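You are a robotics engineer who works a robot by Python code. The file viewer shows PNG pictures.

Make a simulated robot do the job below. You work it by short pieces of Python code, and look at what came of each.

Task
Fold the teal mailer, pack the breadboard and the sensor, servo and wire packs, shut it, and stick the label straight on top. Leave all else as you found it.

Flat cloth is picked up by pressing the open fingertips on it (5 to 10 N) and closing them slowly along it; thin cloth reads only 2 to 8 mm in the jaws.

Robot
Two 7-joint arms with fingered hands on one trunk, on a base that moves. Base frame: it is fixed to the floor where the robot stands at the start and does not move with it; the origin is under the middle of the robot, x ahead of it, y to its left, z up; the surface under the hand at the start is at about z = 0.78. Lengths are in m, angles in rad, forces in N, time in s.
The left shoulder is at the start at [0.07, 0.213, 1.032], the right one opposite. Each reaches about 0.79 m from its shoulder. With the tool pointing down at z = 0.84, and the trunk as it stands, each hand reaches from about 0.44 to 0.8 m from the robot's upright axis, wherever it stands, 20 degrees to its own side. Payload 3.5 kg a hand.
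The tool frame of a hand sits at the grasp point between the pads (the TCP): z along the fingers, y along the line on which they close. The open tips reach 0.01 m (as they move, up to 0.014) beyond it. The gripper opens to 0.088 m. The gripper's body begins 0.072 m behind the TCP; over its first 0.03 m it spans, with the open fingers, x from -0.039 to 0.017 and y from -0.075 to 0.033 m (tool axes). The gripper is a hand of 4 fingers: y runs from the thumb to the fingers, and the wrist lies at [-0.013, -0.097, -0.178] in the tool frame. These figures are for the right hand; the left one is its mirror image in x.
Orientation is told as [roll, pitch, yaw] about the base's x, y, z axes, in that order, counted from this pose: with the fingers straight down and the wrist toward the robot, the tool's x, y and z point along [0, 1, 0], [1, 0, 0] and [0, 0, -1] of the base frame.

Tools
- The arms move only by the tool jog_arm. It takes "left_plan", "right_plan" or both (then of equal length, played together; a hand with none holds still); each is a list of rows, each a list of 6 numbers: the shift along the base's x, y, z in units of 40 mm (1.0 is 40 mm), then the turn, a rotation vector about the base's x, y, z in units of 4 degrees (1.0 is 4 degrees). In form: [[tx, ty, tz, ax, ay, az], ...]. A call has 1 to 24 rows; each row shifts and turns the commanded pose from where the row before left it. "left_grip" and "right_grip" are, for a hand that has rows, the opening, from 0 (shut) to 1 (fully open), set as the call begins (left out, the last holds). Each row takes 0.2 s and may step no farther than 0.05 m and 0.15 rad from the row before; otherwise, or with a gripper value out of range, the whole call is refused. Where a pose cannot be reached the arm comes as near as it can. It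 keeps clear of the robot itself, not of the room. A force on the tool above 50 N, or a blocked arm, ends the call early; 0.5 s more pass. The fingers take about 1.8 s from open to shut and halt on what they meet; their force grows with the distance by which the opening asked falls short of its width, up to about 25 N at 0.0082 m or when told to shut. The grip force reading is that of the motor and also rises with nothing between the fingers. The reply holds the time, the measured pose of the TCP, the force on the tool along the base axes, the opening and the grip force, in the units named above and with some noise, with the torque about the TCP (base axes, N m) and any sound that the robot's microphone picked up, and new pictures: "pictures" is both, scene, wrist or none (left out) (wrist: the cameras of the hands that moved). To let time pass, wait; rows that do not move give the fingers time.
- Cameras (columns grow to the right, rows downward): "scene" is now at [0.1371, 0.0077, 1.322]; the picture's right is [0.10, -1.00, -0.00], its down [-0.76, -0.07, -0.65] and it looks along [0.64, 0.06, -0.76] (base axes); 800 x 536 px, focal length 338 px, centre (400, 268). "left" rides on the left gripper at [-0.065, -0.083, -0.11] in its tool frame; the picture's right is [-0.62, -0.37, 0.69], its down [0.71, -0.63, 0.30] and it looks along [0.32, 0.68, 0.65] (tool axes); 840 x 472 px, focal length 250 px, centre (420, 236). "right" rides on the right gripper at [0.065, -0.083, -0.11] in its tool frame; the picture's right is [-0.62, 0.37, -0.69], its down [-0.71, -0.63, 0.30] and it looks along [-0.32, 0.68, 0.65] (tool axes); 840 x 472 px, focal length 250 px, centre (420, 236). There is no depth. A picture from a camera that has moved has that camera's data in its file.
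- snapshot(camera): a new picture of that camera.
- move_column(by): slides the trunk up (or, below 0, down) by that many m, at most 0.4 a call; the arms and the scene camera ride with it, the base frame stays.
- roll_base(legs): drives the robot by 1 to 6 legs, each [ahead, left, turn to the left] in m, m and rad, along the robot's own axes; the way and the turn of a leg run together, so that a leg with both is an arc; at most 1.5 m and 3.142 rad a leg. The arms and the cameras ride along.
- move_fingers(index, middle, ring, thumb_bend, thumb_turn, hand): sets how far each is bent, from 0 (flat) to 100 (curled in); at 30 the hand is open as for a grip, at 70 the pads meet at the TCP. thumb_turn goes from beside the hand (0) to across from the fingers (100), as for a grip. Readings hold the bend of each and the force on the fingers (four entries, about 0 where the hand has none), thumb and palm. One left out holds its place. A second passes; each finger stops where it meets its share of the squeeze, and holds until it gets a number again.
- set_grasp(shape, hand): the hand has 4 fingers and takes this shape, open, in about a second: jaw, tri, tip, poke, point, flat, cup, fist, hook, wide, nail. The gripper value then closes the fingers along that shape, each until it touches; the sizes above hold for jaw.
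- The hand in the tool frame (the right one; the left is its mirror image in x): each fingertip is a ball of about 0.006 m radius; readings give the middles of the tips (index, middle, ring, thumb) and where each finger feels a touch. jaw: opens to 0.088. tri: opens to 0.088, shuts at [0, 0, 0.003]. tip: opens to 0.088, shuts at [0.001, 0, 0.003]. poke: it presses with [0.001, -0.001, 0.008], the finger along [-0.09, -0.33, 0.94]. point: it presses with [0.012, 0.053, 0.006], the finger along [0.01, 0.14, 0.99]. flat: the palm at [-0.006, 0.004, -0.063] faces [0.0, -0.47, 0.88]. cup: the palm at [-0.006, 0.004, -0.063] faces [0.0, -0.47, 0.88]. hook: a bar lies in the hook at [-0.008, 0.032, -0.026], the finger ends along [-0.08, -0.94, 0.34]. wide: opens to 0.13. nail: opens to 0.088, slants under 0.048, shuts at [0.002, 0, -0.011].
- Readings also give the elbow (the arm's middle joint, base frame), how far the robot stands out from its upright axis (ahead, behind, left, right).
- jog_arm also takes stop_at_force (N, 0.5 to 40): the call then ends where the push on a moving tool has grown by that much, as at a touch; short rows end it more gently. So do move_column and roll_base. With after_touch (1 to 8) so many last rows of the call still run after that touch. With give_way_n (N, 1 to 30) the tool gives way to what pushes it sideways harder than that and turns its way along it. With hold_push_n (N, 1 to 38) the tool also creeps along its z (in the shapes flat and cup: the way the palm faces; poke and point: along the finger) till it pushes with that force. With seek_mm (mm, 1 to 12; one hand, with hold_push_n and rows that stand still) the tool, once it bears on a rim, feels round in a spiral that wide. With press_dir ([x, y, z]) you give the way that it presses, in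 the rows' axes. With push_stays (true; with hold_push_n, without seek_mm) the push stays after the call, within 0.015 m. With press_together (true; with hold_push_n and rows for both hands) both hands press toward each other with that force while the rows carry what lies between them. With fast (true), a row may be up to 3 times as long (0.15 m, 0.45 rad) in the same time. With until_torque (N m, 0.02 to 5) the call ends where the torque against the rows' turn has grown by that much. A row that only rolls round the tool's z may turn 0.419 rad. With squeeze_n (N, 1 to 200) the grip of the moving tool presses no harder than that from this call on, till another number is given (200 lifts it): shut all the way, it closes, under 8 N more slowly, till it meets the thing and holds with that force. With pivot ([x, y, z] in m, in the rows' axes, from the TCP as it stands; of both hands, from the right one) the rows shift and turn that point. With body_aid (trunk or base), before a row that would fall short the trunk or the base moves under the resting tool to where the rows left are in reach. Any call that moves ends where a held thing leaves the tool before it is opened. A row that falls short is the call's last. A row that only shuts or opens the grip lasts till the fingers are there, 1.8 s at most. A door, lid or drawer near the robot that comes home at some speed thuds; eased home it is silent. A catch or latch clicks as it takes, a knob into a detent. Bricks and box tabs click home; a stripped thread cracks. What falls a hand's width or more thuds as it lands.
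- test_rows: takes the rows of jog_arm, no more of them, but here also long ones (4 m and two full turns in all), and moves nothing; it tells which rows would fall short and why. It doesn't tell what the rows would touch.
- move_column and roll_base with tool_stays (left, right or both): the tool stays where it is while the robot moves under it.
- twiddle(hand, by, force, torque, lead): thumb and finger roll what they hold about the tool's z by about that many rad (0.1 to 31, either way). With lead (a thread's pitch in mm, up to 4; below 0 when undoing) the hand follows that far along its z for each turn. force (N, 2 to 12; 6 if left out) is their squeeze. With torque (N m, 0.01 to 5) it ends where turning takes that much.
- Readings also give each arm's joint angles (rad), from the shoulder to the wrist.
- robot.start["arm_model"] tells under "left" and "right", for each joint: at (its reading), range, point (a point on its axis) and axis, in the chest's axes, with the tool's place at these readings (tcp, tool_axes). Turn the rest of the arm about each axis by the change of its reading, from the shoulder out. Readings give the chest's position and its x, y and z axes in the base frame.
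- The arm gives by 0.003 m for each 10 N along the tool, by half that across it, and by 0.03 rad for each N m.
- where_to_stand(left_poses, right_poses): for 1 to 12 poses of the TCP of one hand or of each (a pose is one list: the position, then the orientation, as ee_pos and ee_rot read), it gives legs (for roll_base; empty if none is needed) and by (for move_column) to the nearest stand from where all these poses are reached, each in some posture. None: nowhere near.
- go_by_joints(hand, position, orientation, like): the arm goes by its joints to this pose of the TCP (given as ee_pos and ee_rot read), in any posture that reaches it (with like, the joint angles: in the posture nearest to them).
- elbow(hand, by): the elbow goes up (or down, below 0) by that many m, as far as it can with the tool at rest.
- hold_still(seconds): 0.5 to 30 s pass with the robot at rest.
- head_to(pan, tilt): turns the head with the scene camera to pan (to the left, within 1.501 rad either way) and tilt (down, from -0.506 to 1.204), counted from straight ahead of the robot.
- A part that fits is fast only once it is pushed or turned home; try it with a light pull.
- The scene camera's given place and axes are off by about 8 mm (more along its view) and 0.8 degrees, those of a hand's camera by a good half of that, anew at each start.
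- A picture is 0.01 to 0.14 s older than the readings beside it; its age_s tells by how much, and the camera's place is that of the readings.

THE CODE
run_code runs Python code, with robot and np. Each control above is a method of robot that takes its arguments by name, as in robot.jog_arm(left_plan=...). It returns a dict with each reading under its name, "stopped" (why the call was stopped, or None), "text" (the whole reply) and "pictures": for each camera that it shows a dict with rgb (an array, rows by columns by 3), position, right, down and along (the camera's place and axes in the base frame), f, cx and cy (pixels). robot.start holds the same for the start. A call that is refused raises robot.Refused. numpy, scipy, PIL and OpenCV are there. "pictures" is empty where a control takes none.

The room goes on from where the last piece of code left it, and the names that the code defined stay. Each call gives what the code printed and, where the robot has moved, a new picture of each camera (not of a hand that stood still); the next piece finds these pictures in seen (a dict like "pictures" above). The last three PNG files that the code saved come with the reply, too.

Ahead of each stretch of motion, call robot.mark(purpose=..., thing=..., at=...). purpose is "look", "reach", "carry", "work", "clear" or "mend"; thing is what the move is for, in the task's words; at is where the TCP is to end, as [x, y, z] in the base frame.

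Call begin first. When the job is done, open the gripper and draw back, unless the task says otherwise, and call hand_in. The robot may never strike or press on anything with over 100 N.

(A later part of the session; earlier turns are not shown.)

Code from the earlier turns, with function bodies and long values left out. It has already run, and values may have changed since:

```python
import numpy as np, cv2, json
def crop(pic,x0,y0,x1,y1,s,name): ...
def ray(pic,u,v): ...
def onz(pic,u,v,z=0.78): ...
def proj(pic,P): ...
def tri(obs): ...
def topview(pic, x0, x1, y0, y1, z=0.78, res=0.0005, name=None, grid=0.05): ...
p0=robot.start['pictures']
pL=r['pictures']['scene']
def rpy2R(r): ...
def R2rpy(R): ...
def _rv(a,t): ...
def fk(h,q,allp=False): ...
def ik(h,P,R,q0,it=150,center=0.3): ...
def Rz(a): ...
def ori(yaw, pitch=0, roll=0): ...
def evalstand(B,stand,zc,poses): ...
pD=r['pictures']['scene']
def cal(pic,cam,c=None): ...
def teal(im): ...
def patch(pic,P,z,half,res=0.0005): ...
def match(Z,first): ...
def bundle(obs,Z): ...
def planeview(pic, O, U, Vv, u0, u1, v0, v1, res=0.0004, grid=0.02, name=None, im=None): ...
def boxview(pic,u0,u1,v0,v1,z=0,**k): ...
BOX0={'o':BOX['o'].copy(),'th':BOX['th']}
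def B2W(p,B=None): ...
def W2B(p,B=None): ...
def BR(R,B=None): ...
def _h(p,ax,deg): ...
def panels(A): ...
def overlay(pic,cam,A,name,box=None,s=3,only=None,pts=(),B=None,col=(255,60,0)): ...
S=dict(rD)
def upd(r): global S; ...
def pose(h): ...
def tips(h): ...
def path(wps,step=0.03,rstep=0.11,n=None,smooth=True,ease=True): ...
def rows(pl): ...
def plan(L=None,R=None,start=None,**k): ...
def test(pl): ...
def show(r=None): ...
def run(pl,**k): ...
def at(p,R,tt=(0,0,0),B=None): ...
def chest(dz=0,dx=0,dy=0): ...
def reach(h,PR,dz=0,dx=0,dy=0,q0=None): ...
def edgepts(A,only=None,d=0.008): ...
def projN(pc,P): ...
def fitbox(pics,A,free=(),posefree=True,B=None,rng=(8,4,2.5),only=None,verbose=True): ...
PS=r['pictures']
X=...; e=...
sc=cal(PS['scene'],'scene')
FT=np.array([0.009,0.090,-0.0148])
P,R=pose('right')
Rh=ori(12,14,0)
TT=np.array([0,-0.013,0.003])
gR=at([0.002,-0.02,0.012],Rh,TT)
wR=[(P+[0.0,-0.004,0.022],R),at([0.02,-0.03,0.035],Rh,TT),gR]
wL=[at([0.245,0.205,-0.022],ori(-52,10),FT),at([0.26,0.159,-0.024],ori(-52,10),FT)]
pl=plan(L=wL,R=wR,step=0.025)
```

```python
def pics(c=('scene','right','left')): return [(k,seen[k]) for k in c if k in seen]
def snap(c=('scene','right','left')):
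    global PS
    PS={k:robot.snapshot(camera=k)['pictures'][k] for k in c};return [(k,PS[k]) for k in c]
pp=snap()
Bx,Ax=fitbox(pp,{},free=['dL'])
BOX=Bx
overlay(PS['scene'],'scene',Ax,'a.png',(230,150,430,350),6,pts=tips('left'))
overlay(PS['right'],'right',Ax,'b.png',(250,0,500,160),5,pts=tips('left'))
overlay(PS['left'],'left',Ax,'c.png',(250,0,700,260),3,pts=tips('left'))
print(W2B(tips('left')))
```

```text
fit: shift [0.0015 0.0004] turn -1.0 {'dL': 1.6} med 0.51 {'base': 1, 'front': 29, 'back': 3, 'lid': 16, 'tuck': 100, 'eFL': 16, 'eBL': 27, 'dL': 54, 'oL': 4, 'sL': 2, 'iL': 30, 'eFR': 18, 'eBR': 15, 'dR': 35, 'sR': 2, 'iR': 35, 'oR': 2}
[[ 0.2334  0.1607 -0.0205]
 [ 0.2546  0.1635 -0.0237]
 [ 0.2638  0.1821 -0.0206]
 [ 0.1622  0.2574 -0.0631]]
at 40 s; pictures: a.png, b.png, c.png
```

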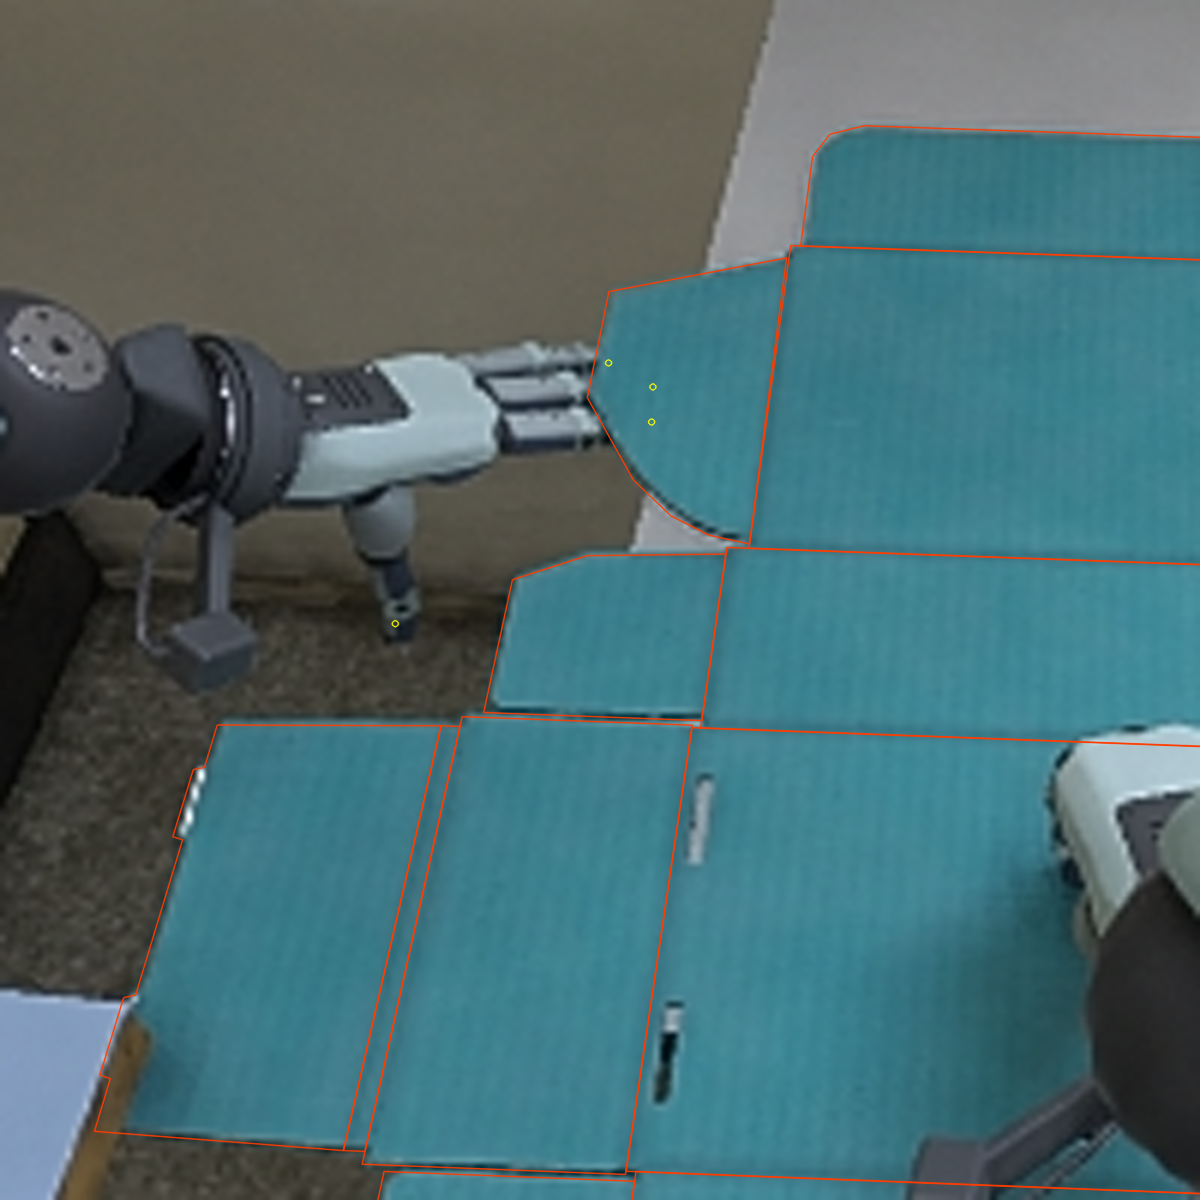

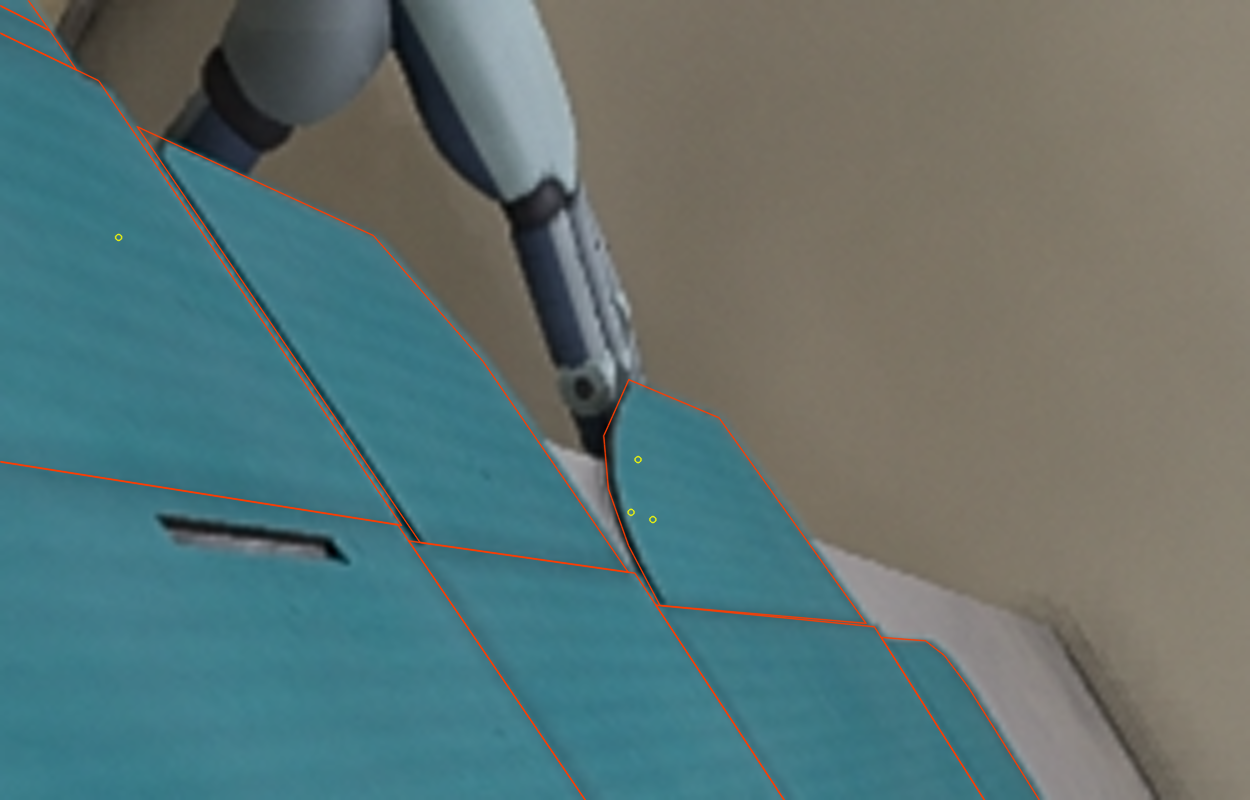

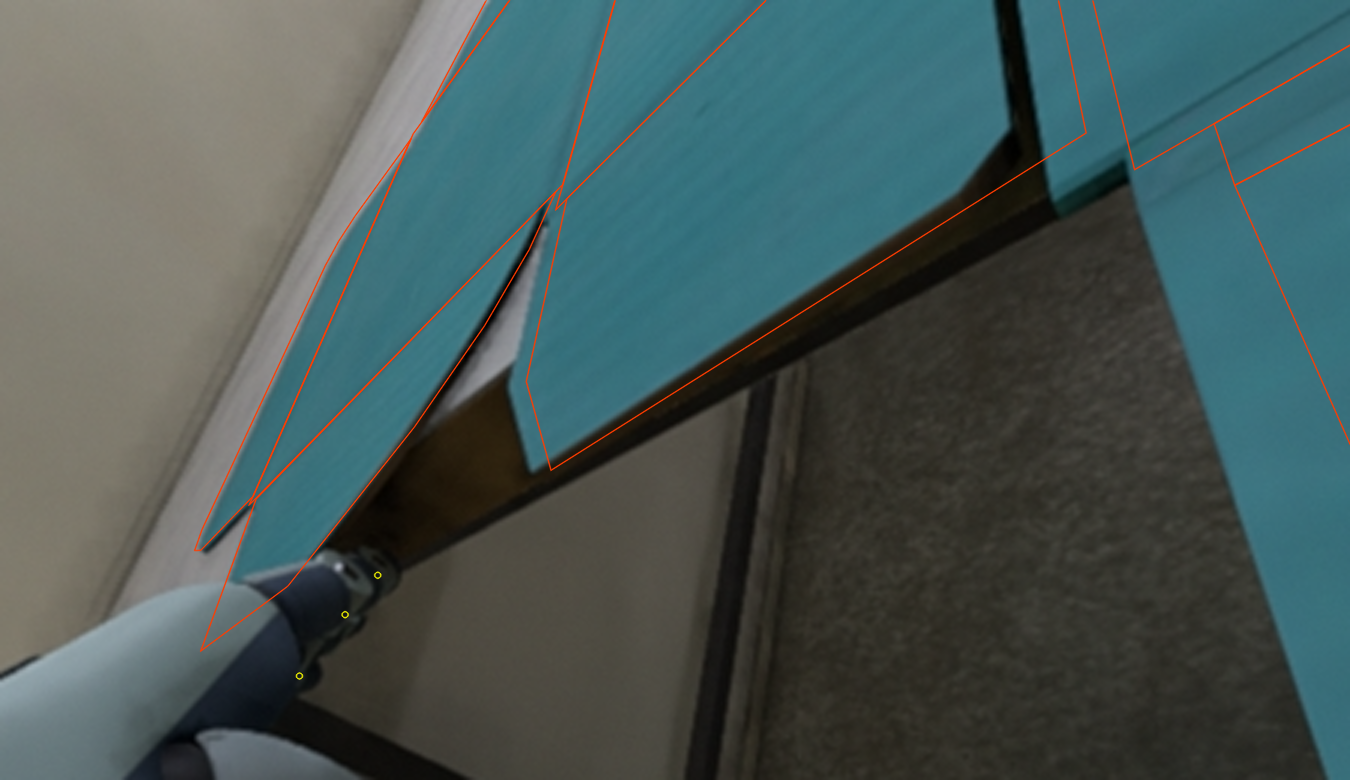

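```python
wL=[at([0.254,0.162,0.006],ori(-54,17),FT),at([0.248,0.138,0.036],ori(-60,22),FT)]
robot.mark(purpose="work", thing="teal mailer: back wall", at=wL[-1][0].round(3).tolist())
pl=plan(L=wL,step=0.012);t=test(pl)
if 'every row' in t['text']:
    r=run({'left_plan':pl['left_plan']+[[0]*6]*3})
    pp=snap()
    Bx,Ax=fitbox(pp,{'back':10,'dL':10},free=['back','lid','dL'],rng=(14,8,4,2.5))
    overlay(PS['scene'],'scene',Ax,'a.png',(230,110,530,350),5,pts=tips('left'),B=Bx)
```

```text
6 rows: every row is in reach
left fingertips at the last pose, as now bent (base frame): [[0.715, 0.518, 0.819], [0.736, 0.519, 0.817], [0.748, 0.536, 0.82], [0.664, 0.615, 0.751]]
t 41.9 stopped: None left_mean force: [0.62, 1.5, -1.75] right_mean force: [-0.01, -1.61, 11.43]
  left B [ 0.2016  0.2016 -0.0121] F [ 0.3  1.4 -1.1] w 0.1121 ff [2.1, 0.1, 0.1, 0.0, 0.0, 0.0] q [ 1.66  0.64  0.34  1.09 -0.72 -0.45 -1.23]
  right B [ 0.013  -0.0202  0.0139] F [-0.2 -2.  12.4] w 0.0125 ff [0.1, 0.1, 0.1, 0.0, 12.1, 0.1] q [ 2.05 -0.2   0.73  2.17  0.89  0.88  0.44]
fit: shift [ 0.0028 -0.0016] turn -1.59 {'back': 9.7, 'lid': 2.4, 'dL': 25.7} med 0.42 {'base': 2, 'front': 30, 'back': 6, 'lid': 14, 'tuck': 92, 'eFL': 16, 'eBL': 34, 'dL': 50, 'oL': 4, 'sL': 3, 'iL': 30, 'eFR': 18, 'dR': 49, 'sR': 3, 'iR': 38, 'eBR': 12, 'oR': 2}
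at 42 s; pictures: scene, left, a.png
```

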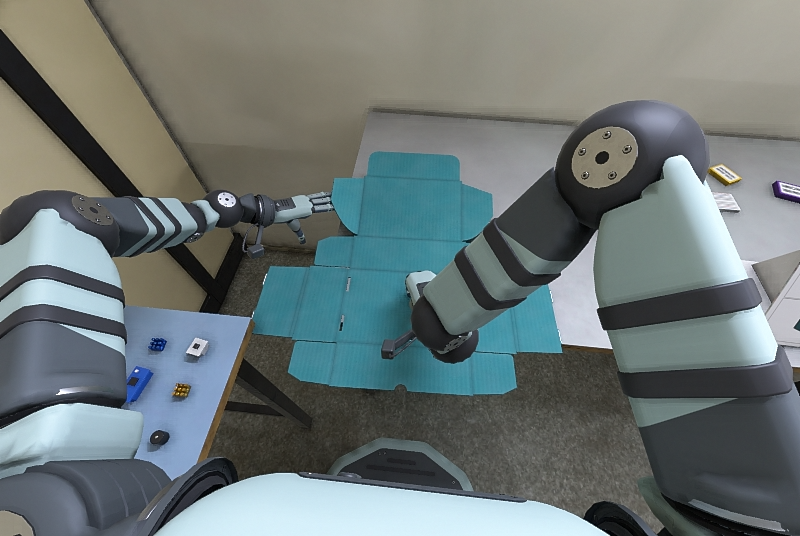

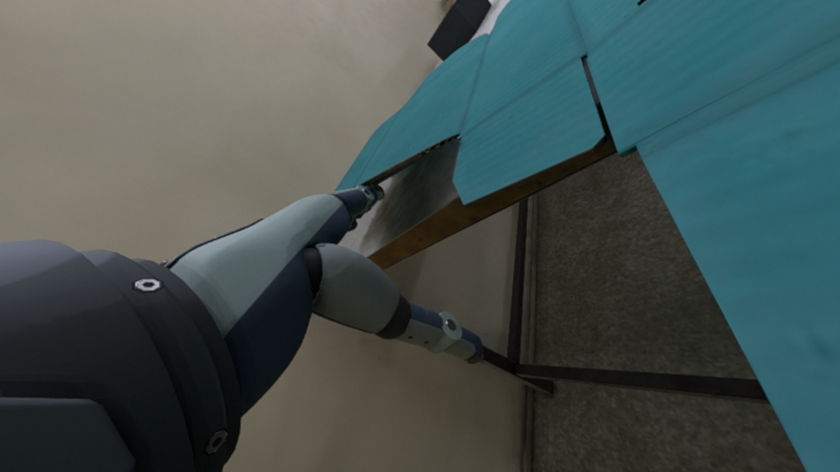

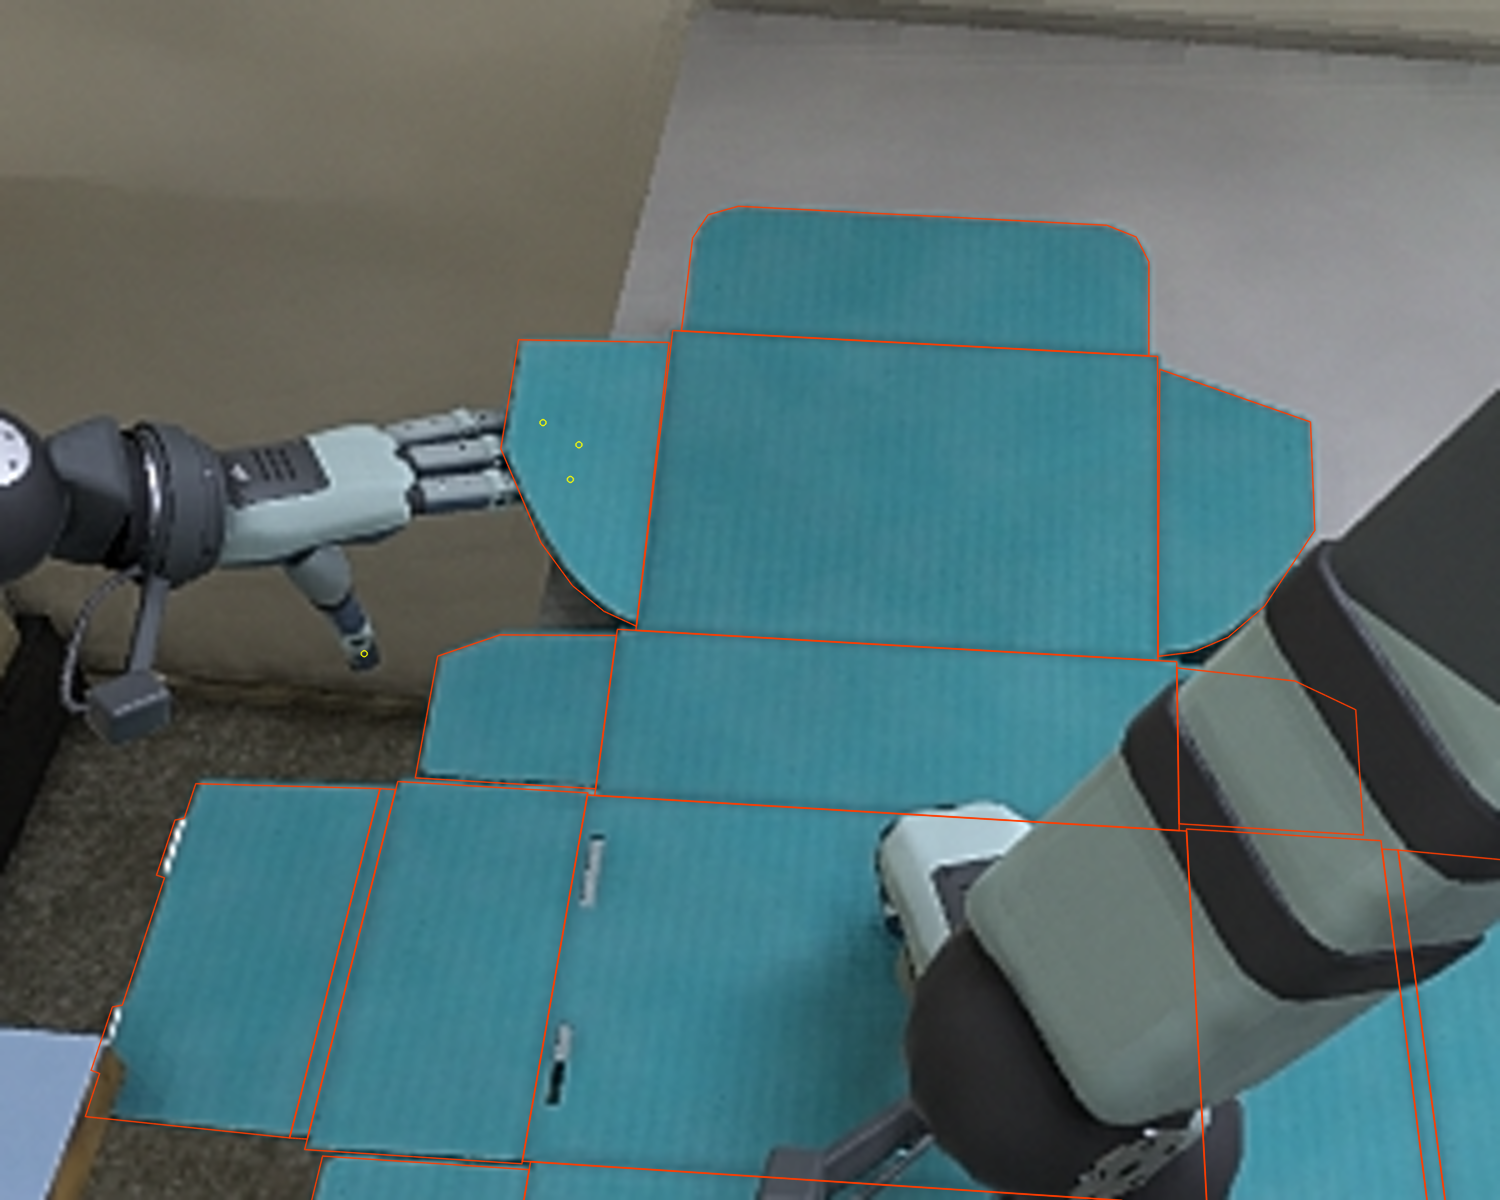

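```python
BOX=Bx
IT=np.array([-0.009,0.0795,-0.0195])
print(W2B(tips('left')))
def lidpt(al,Y,r=0.15,off=0.009):
    a=np.radians(al);return [0.079+r*np.cos(a)+off*np.sin(a),Y,r*np.sin(a)-off*np.cos(a)]
wL=[at(lidpt(a,Y),ori(yw,pt),IT) for a,Y,yw,pt in [(25,0.118,-66,26),(38,0.104,-74,26),(52,0.1,-82,24),(66,0.1,-88,22),(80,0.1,-90,20),(92,0.1,-90,18)]]
pl=plan(L=wL,step=0.016);t=test(pl)
```

```text
[[ 0.2214  0.1478  0.0345]
 [ 0.2419  0.147   0.0352]
 [ 0.2529  0.1648  0.0366]
 [ 0.1676  0.2425 -0.0303]]
14 rows: every row is in reach
left fingertips at the last pose, as now bent (base frame): [[0.577, 0.475, 0.932], [0.594, 0.464, 0.931], [0.613, 0.471, 0.934], [0.584, 0.587, 0.873]]
at 42 s; pictures: scene
```

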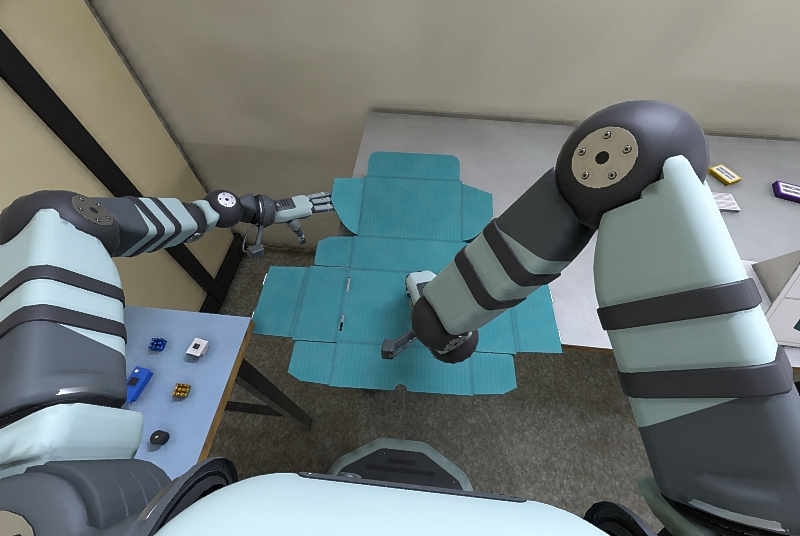

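```python
robot.mark(purpose="work", thing="teal mailer: back wall", at=wL[-1][0].round(3).tolist())
r=run({'left_plan':pl['left_plan']+[[0]*6]*3})
pp=snap()
print(W2B(tips('left')))
Bx,Ax=fitbox(pp,{'back':90,'dL':22,'lid':2},free=['back','lid','dL'],rng=(14,8,4,2.5))
overlay(PS['scene'],'scene',Ax,'a.png',(200,20,620,420),3,pts=tips('left'),B=Bx)
overlay(PS['right'],'right',Ax,'b.png',None,1.6,pts=tips('left'),B=Bx)
```

```text
t 46.5 stopped: None left_mean force: [1.63, 0.07, -0.44] right_mean force: [-2.97, 0.55, 7.81]
  left B [0.091  0.1707 0.1076] F [1.9 1.2 0.1] w 0.1122 ff [1.5, 0.0, 0.0, 0.1, 0.0, 0.0] q [ 2.13  0.52  0.    1.43 -0.95 -0.8  -1.28]
  right B [ 0.0078 -0.017   0.0134] F [-4.5  1.  11. ] w 0.0128 ff [0.0, 0.0, 0.0, 0.0, 11.2, 0.0] q [ 2.05 -0.2   0.74  2.17  0.89  0.88  0.44]
[[0.0835 0.101  0.1488]
 [0.1004 0.0895 0.1491]
 [0.1192 0.0987 0.1511]
 [0.0871 0.2141 0.0925]]
fit: shift [-0.0043 -0.0008] turn -1.23 {'back': 86.2, 'lid': 7.6, 'dL': 12.6} med 0.52 {'base': 3, 'front': 58, 'back': 4, 'lid': 16, 'tuck': 33, 'eFL': 19, 'eBL': 30, 'dL': 45, 'sL': 4, 'iL': 33, 'eFR': 32, 'dR': 35, 'oR': 7, 'sR': 11, 'iR': 53, 'oL': 4, 'eBR': 9}
at 47 s; pictures: scene, left, a.png, b.png
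```

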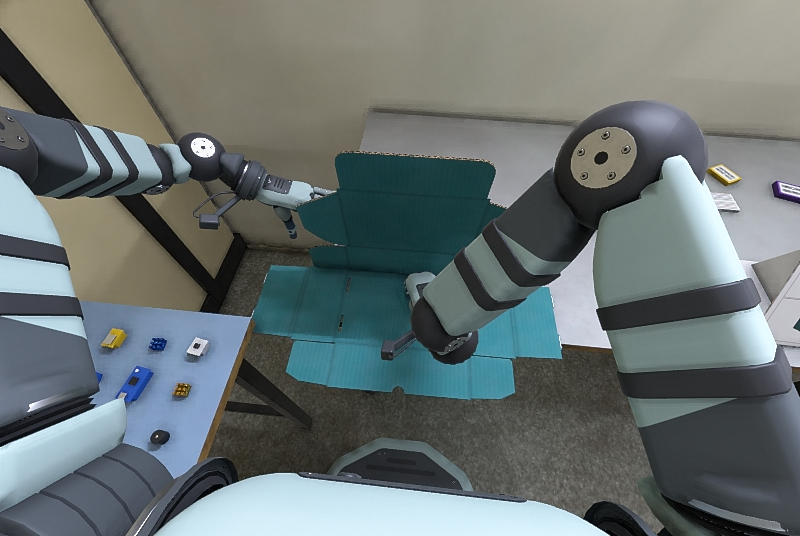

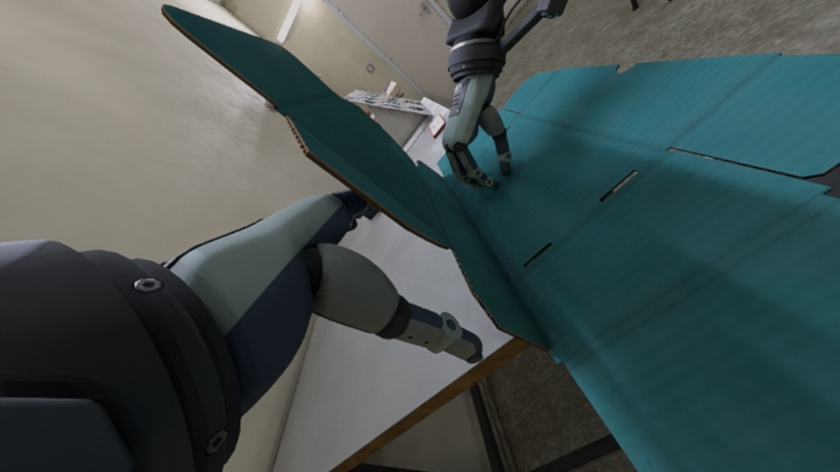

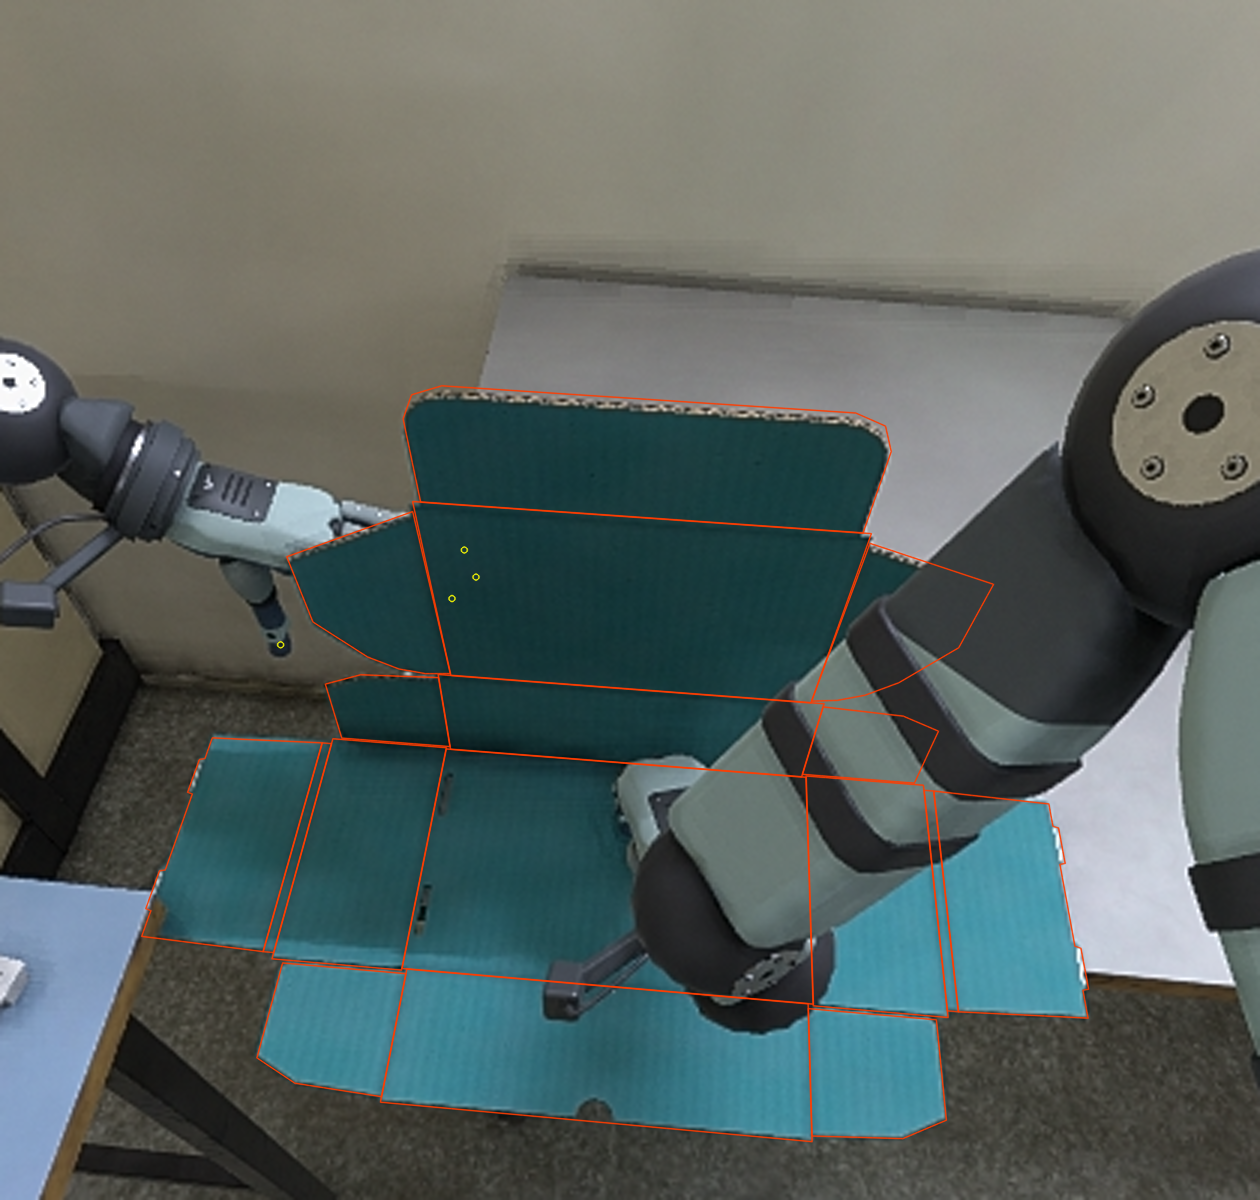

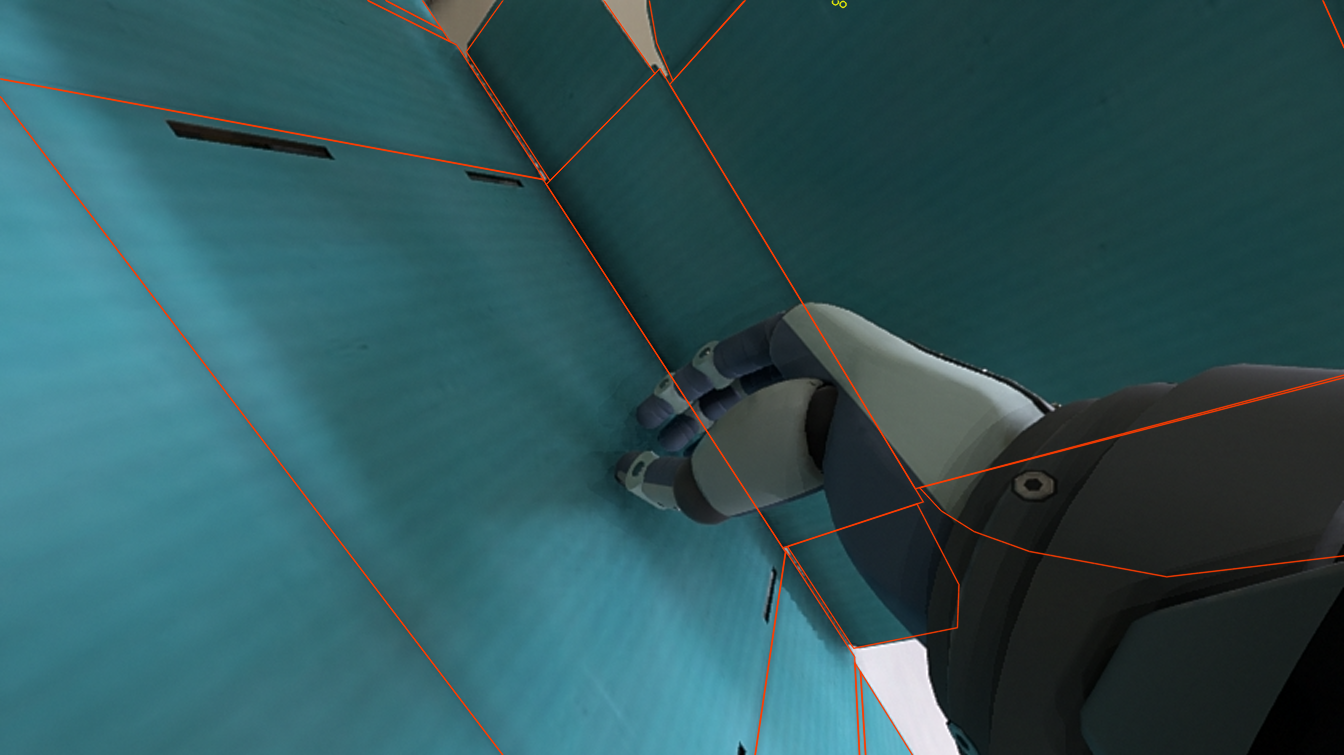

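```python
BOX=Bx
wL=[at([0.06,0.102,0.149],ori(-90,18),IT),at([0.034,0.102,0.144],ori(-90,18),IT)]
robot.mark(purpose="work", thing="teal mailer: back wall", at=wL[-1][0].round(3).tolist())
pl=plan(L=wL,step=0.012)
r=run({'left_plan':pl['left_plan']+[[0]*6]*3})
pp=snap()
Bx,Ax=fitbox(pp,{'back':106,'dL':12,'lid':8},free=['back','lid','dL'],rng=(14,8,4,2.5))
wL=[at([0.08,0.104,0.149],ori(-90,16),IT),at([0.125,0.115,0.135],ori(-90,12),IT)]
r=run(plan(L=wL,step=0.02))
pp=snap()
Bx,Ax=fitbox(pp,{'back':88,'dL':12,'lid':0},free=['back','lid','dL'],rng=(20,14,8,4,2.5),B=Bx)
overlay(PS['scene'],'scene',Ax,'a.png',(200,20,620,420),3,pts=tips('left'),B=Bx)
overlay(PS['left'],'left',Ax,'b.png',None,1.6,pts=tips('right'),B=Bx)
```

```text
t 49.3 stopped: None left_mean force: [0.93, 0.37, 0.21] right_mean force: [-2.34, -0.06, 11.56]
  left B [0.045  0.1702 0.1   ] F [ 0.9 -1.   0.3] w 0.1131 ff [0.9, 0.0, 0.0, 0.0, 0.1, 0.1] q [ 2.25  0.51 -0.13  1.68 -0.92 -0.72 -1.44]
  right B [ 0.0125 -0.0154  0.0147] F [-2.7  0.4 10.4] w 0.0128 ff [0.0, 0.1, 0.1, 0.0, 11.4, 0.0] q [ 2.05 -0.2   0.74  2.17  0.89  0.88  0.44]
fit: shift [ 0.0019 -0.0021] turn -0.3 {'back': 109.0, 'lid': 4.0, 'dL': 10.1} med 0.88 {'base': 5, 'front': 53, 'back': 12, 'lid': 44, 'tuck': 28, 'eFL': 30, 'eBL': 12, 'dL': 55, 'oL': 6, 'sL': 6, 'iL': 43, 'eFR': 33, 'oR': 6, 'sR': 6, 'iR': 39, 'eBR': 14, 'dR': 29}
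t 50.8 stopped: None
  left B [0.1315 0.1889 0.0993] F [ 1.  -0.2  0. ] w 0.113 ff [0.6, 0.0, 0.0, 0.0, 0.0, 0.0] q [ 2.01  0.51  0.13  1.17 -0.88 -0.95 -1.22]
  right B [ 0.013  -0.0156  0.0147] F [-1.5 -1.  10.7] w 0.0137 ff [0.0, 0.0, 0.1, 0.1, 10.6, 0.0] q [ 2.05 -0.2   0.74  2.17  0.9   0.88  0.44]
fit: shift [-0.002  0.003] turn 0.35 {'back': 70.4, 'lid': 9.1, 'dL': 8.9} med 0.61 {'base': 3, 'front': 36, 'back': 4, 'lid': 14, 'tuck': 42, 'eFL': 16, 'eBL': 36, 'dL': 35, 'sL': 5, 'iL': 34, 'eFR': 31, 'dR': 31, 'oR': 4, 'sR': 10, 'iR': 56, 'oL': 3, 'eBR': 8}
at 51 s; pictures: scene, left, a.png, b.png
```

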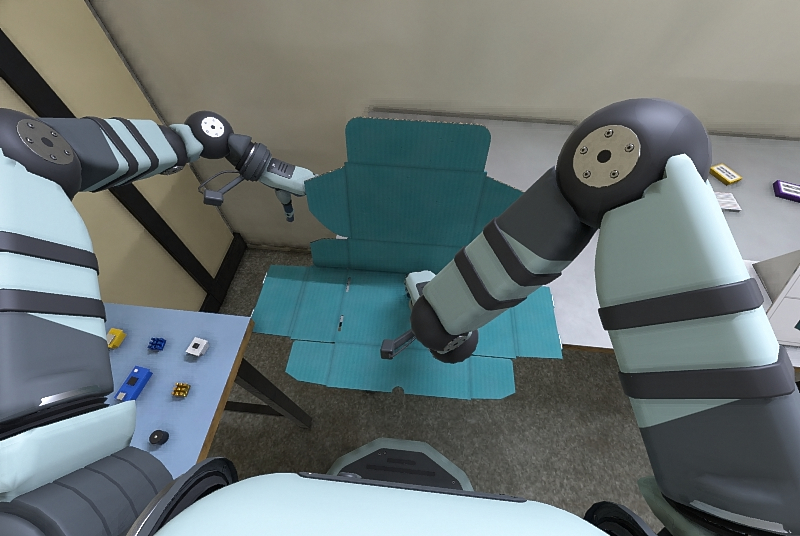

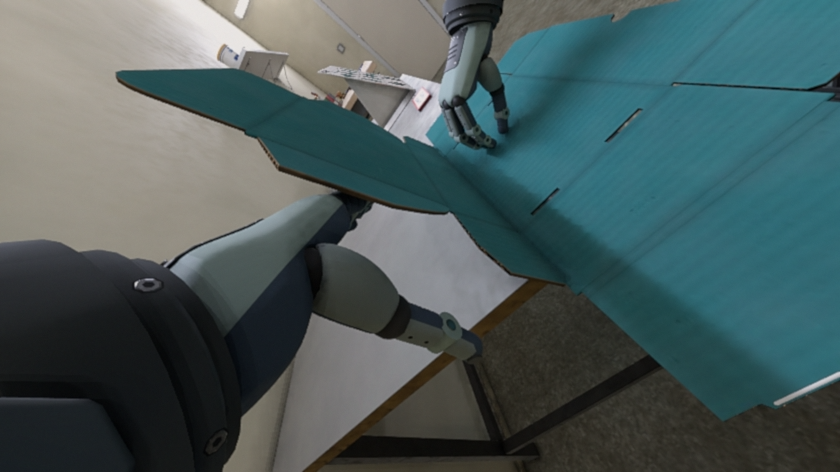

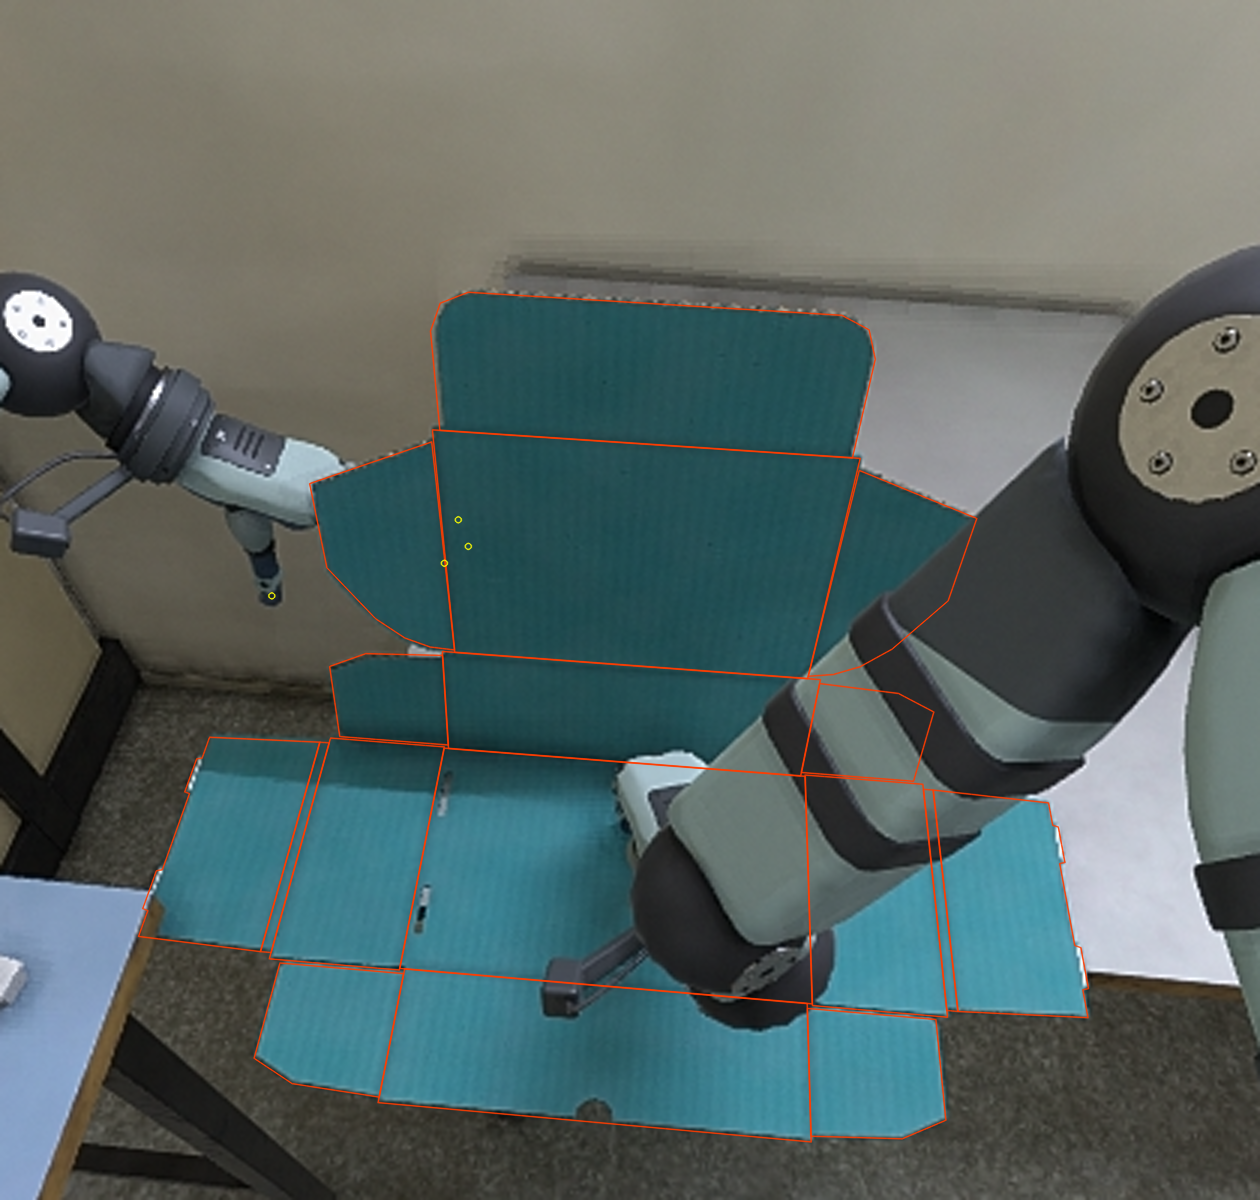

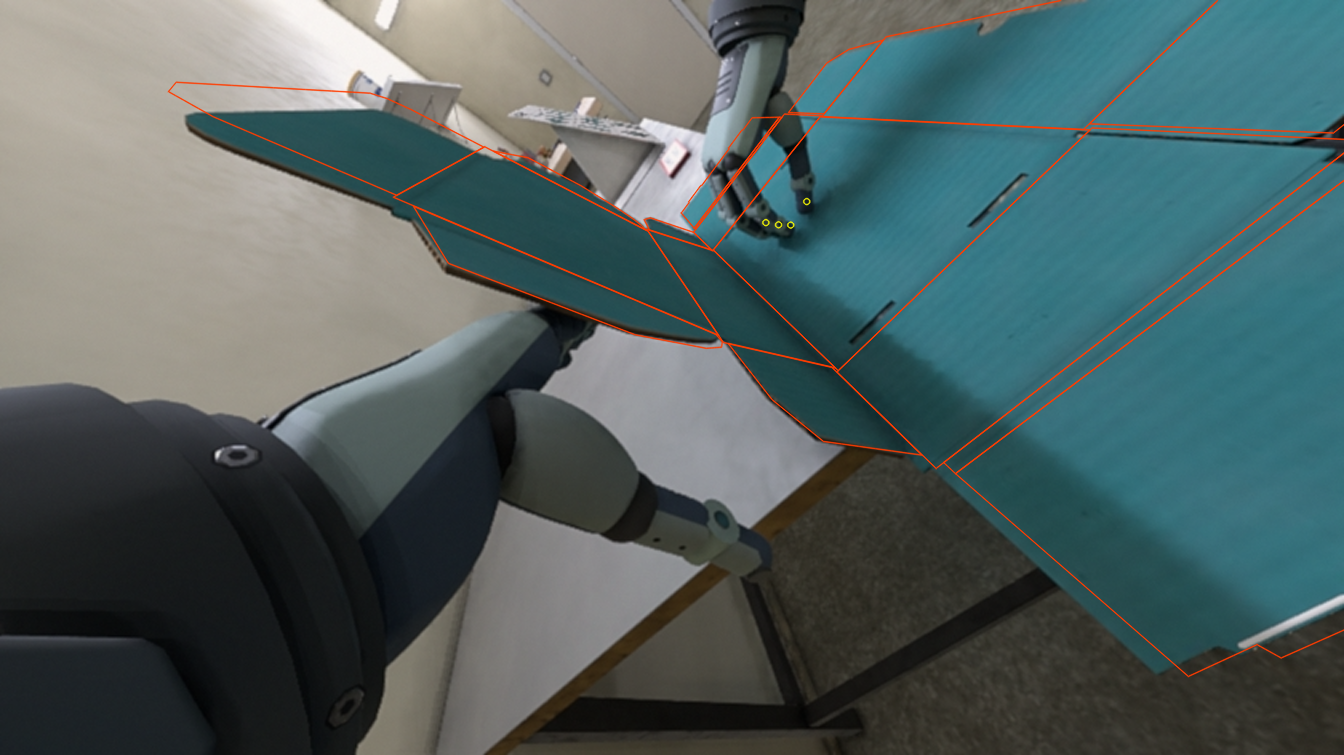

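```python
BOX=Bx
robot.mark(purpose="clear", thing="teal mailer: back wall", at=at(lidpt(45,0.108),ori(-82,22),IT)[0].round(3).tolist())
for al,yw in [(60,-88),(48,-82),(36,-75)]:
    r=run(plan(L=[at(lidpt(al,0.108),ori(yw,20),IT)],step=0.015))
    pp=snap()
    Bx,Ax=fitbox(pp,{'back':al,'dL':10,'lid':5},free=['back','lid','dL','tuck'],rng=(20,14,8,4,2.5))
    if max(r['left_finger forces'][:3])<0.2: break
overlay(PS['scene'],'scene',Ax,'a.png',(200,20,620,420),3,pts=tips('left'),B=Bx)
overlay(PS['left'],'left',Ax,'b.png',None,1.6,pts=tips('right'),B=Bx)
```

```text
t 52.1 stopped: None
  left B [0.1694 0.1774 0.0787] F [0.8 0.4 0.1] w 0.1131 ff [0.0, 0.0, 0.0, 0.0, 0.0, 0.3] q [ 1.68  0.56  0.54  0.81 -0.84 -1.14 -1.17]
  right B [ 0.0131 -0.0165  0.0146] F [-2.  -0.4 10.5] w 0.0137 ff [0.0, 0.0, 0.0, 0.0, 10.3, 0.0] q [ 2.05 -0.2   0.74  2.17  0.89  0.88  0.44]
fit: shift [-0.0001 -0.0007] turn -0.08 {'back': 57.4, 'lid': 4.8, 'dL': 12.2, 'tuck': -1.4} med 0.59 {'base': 3, 'front': 29, 'back': 2, 'lid': 15, 'tuck': 83, 'eFL': 16, 'eBL': 38, 'dL': 43, 'sL': 3, 'iL': 32, 'eFR': 23, 'dR': 44, 'oR': 4, 'sR': 7, 'iR': 63, 'oL': 2, 'eBR': 12}
at 52 s; pictures: scene, left, a.png, b.png
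```

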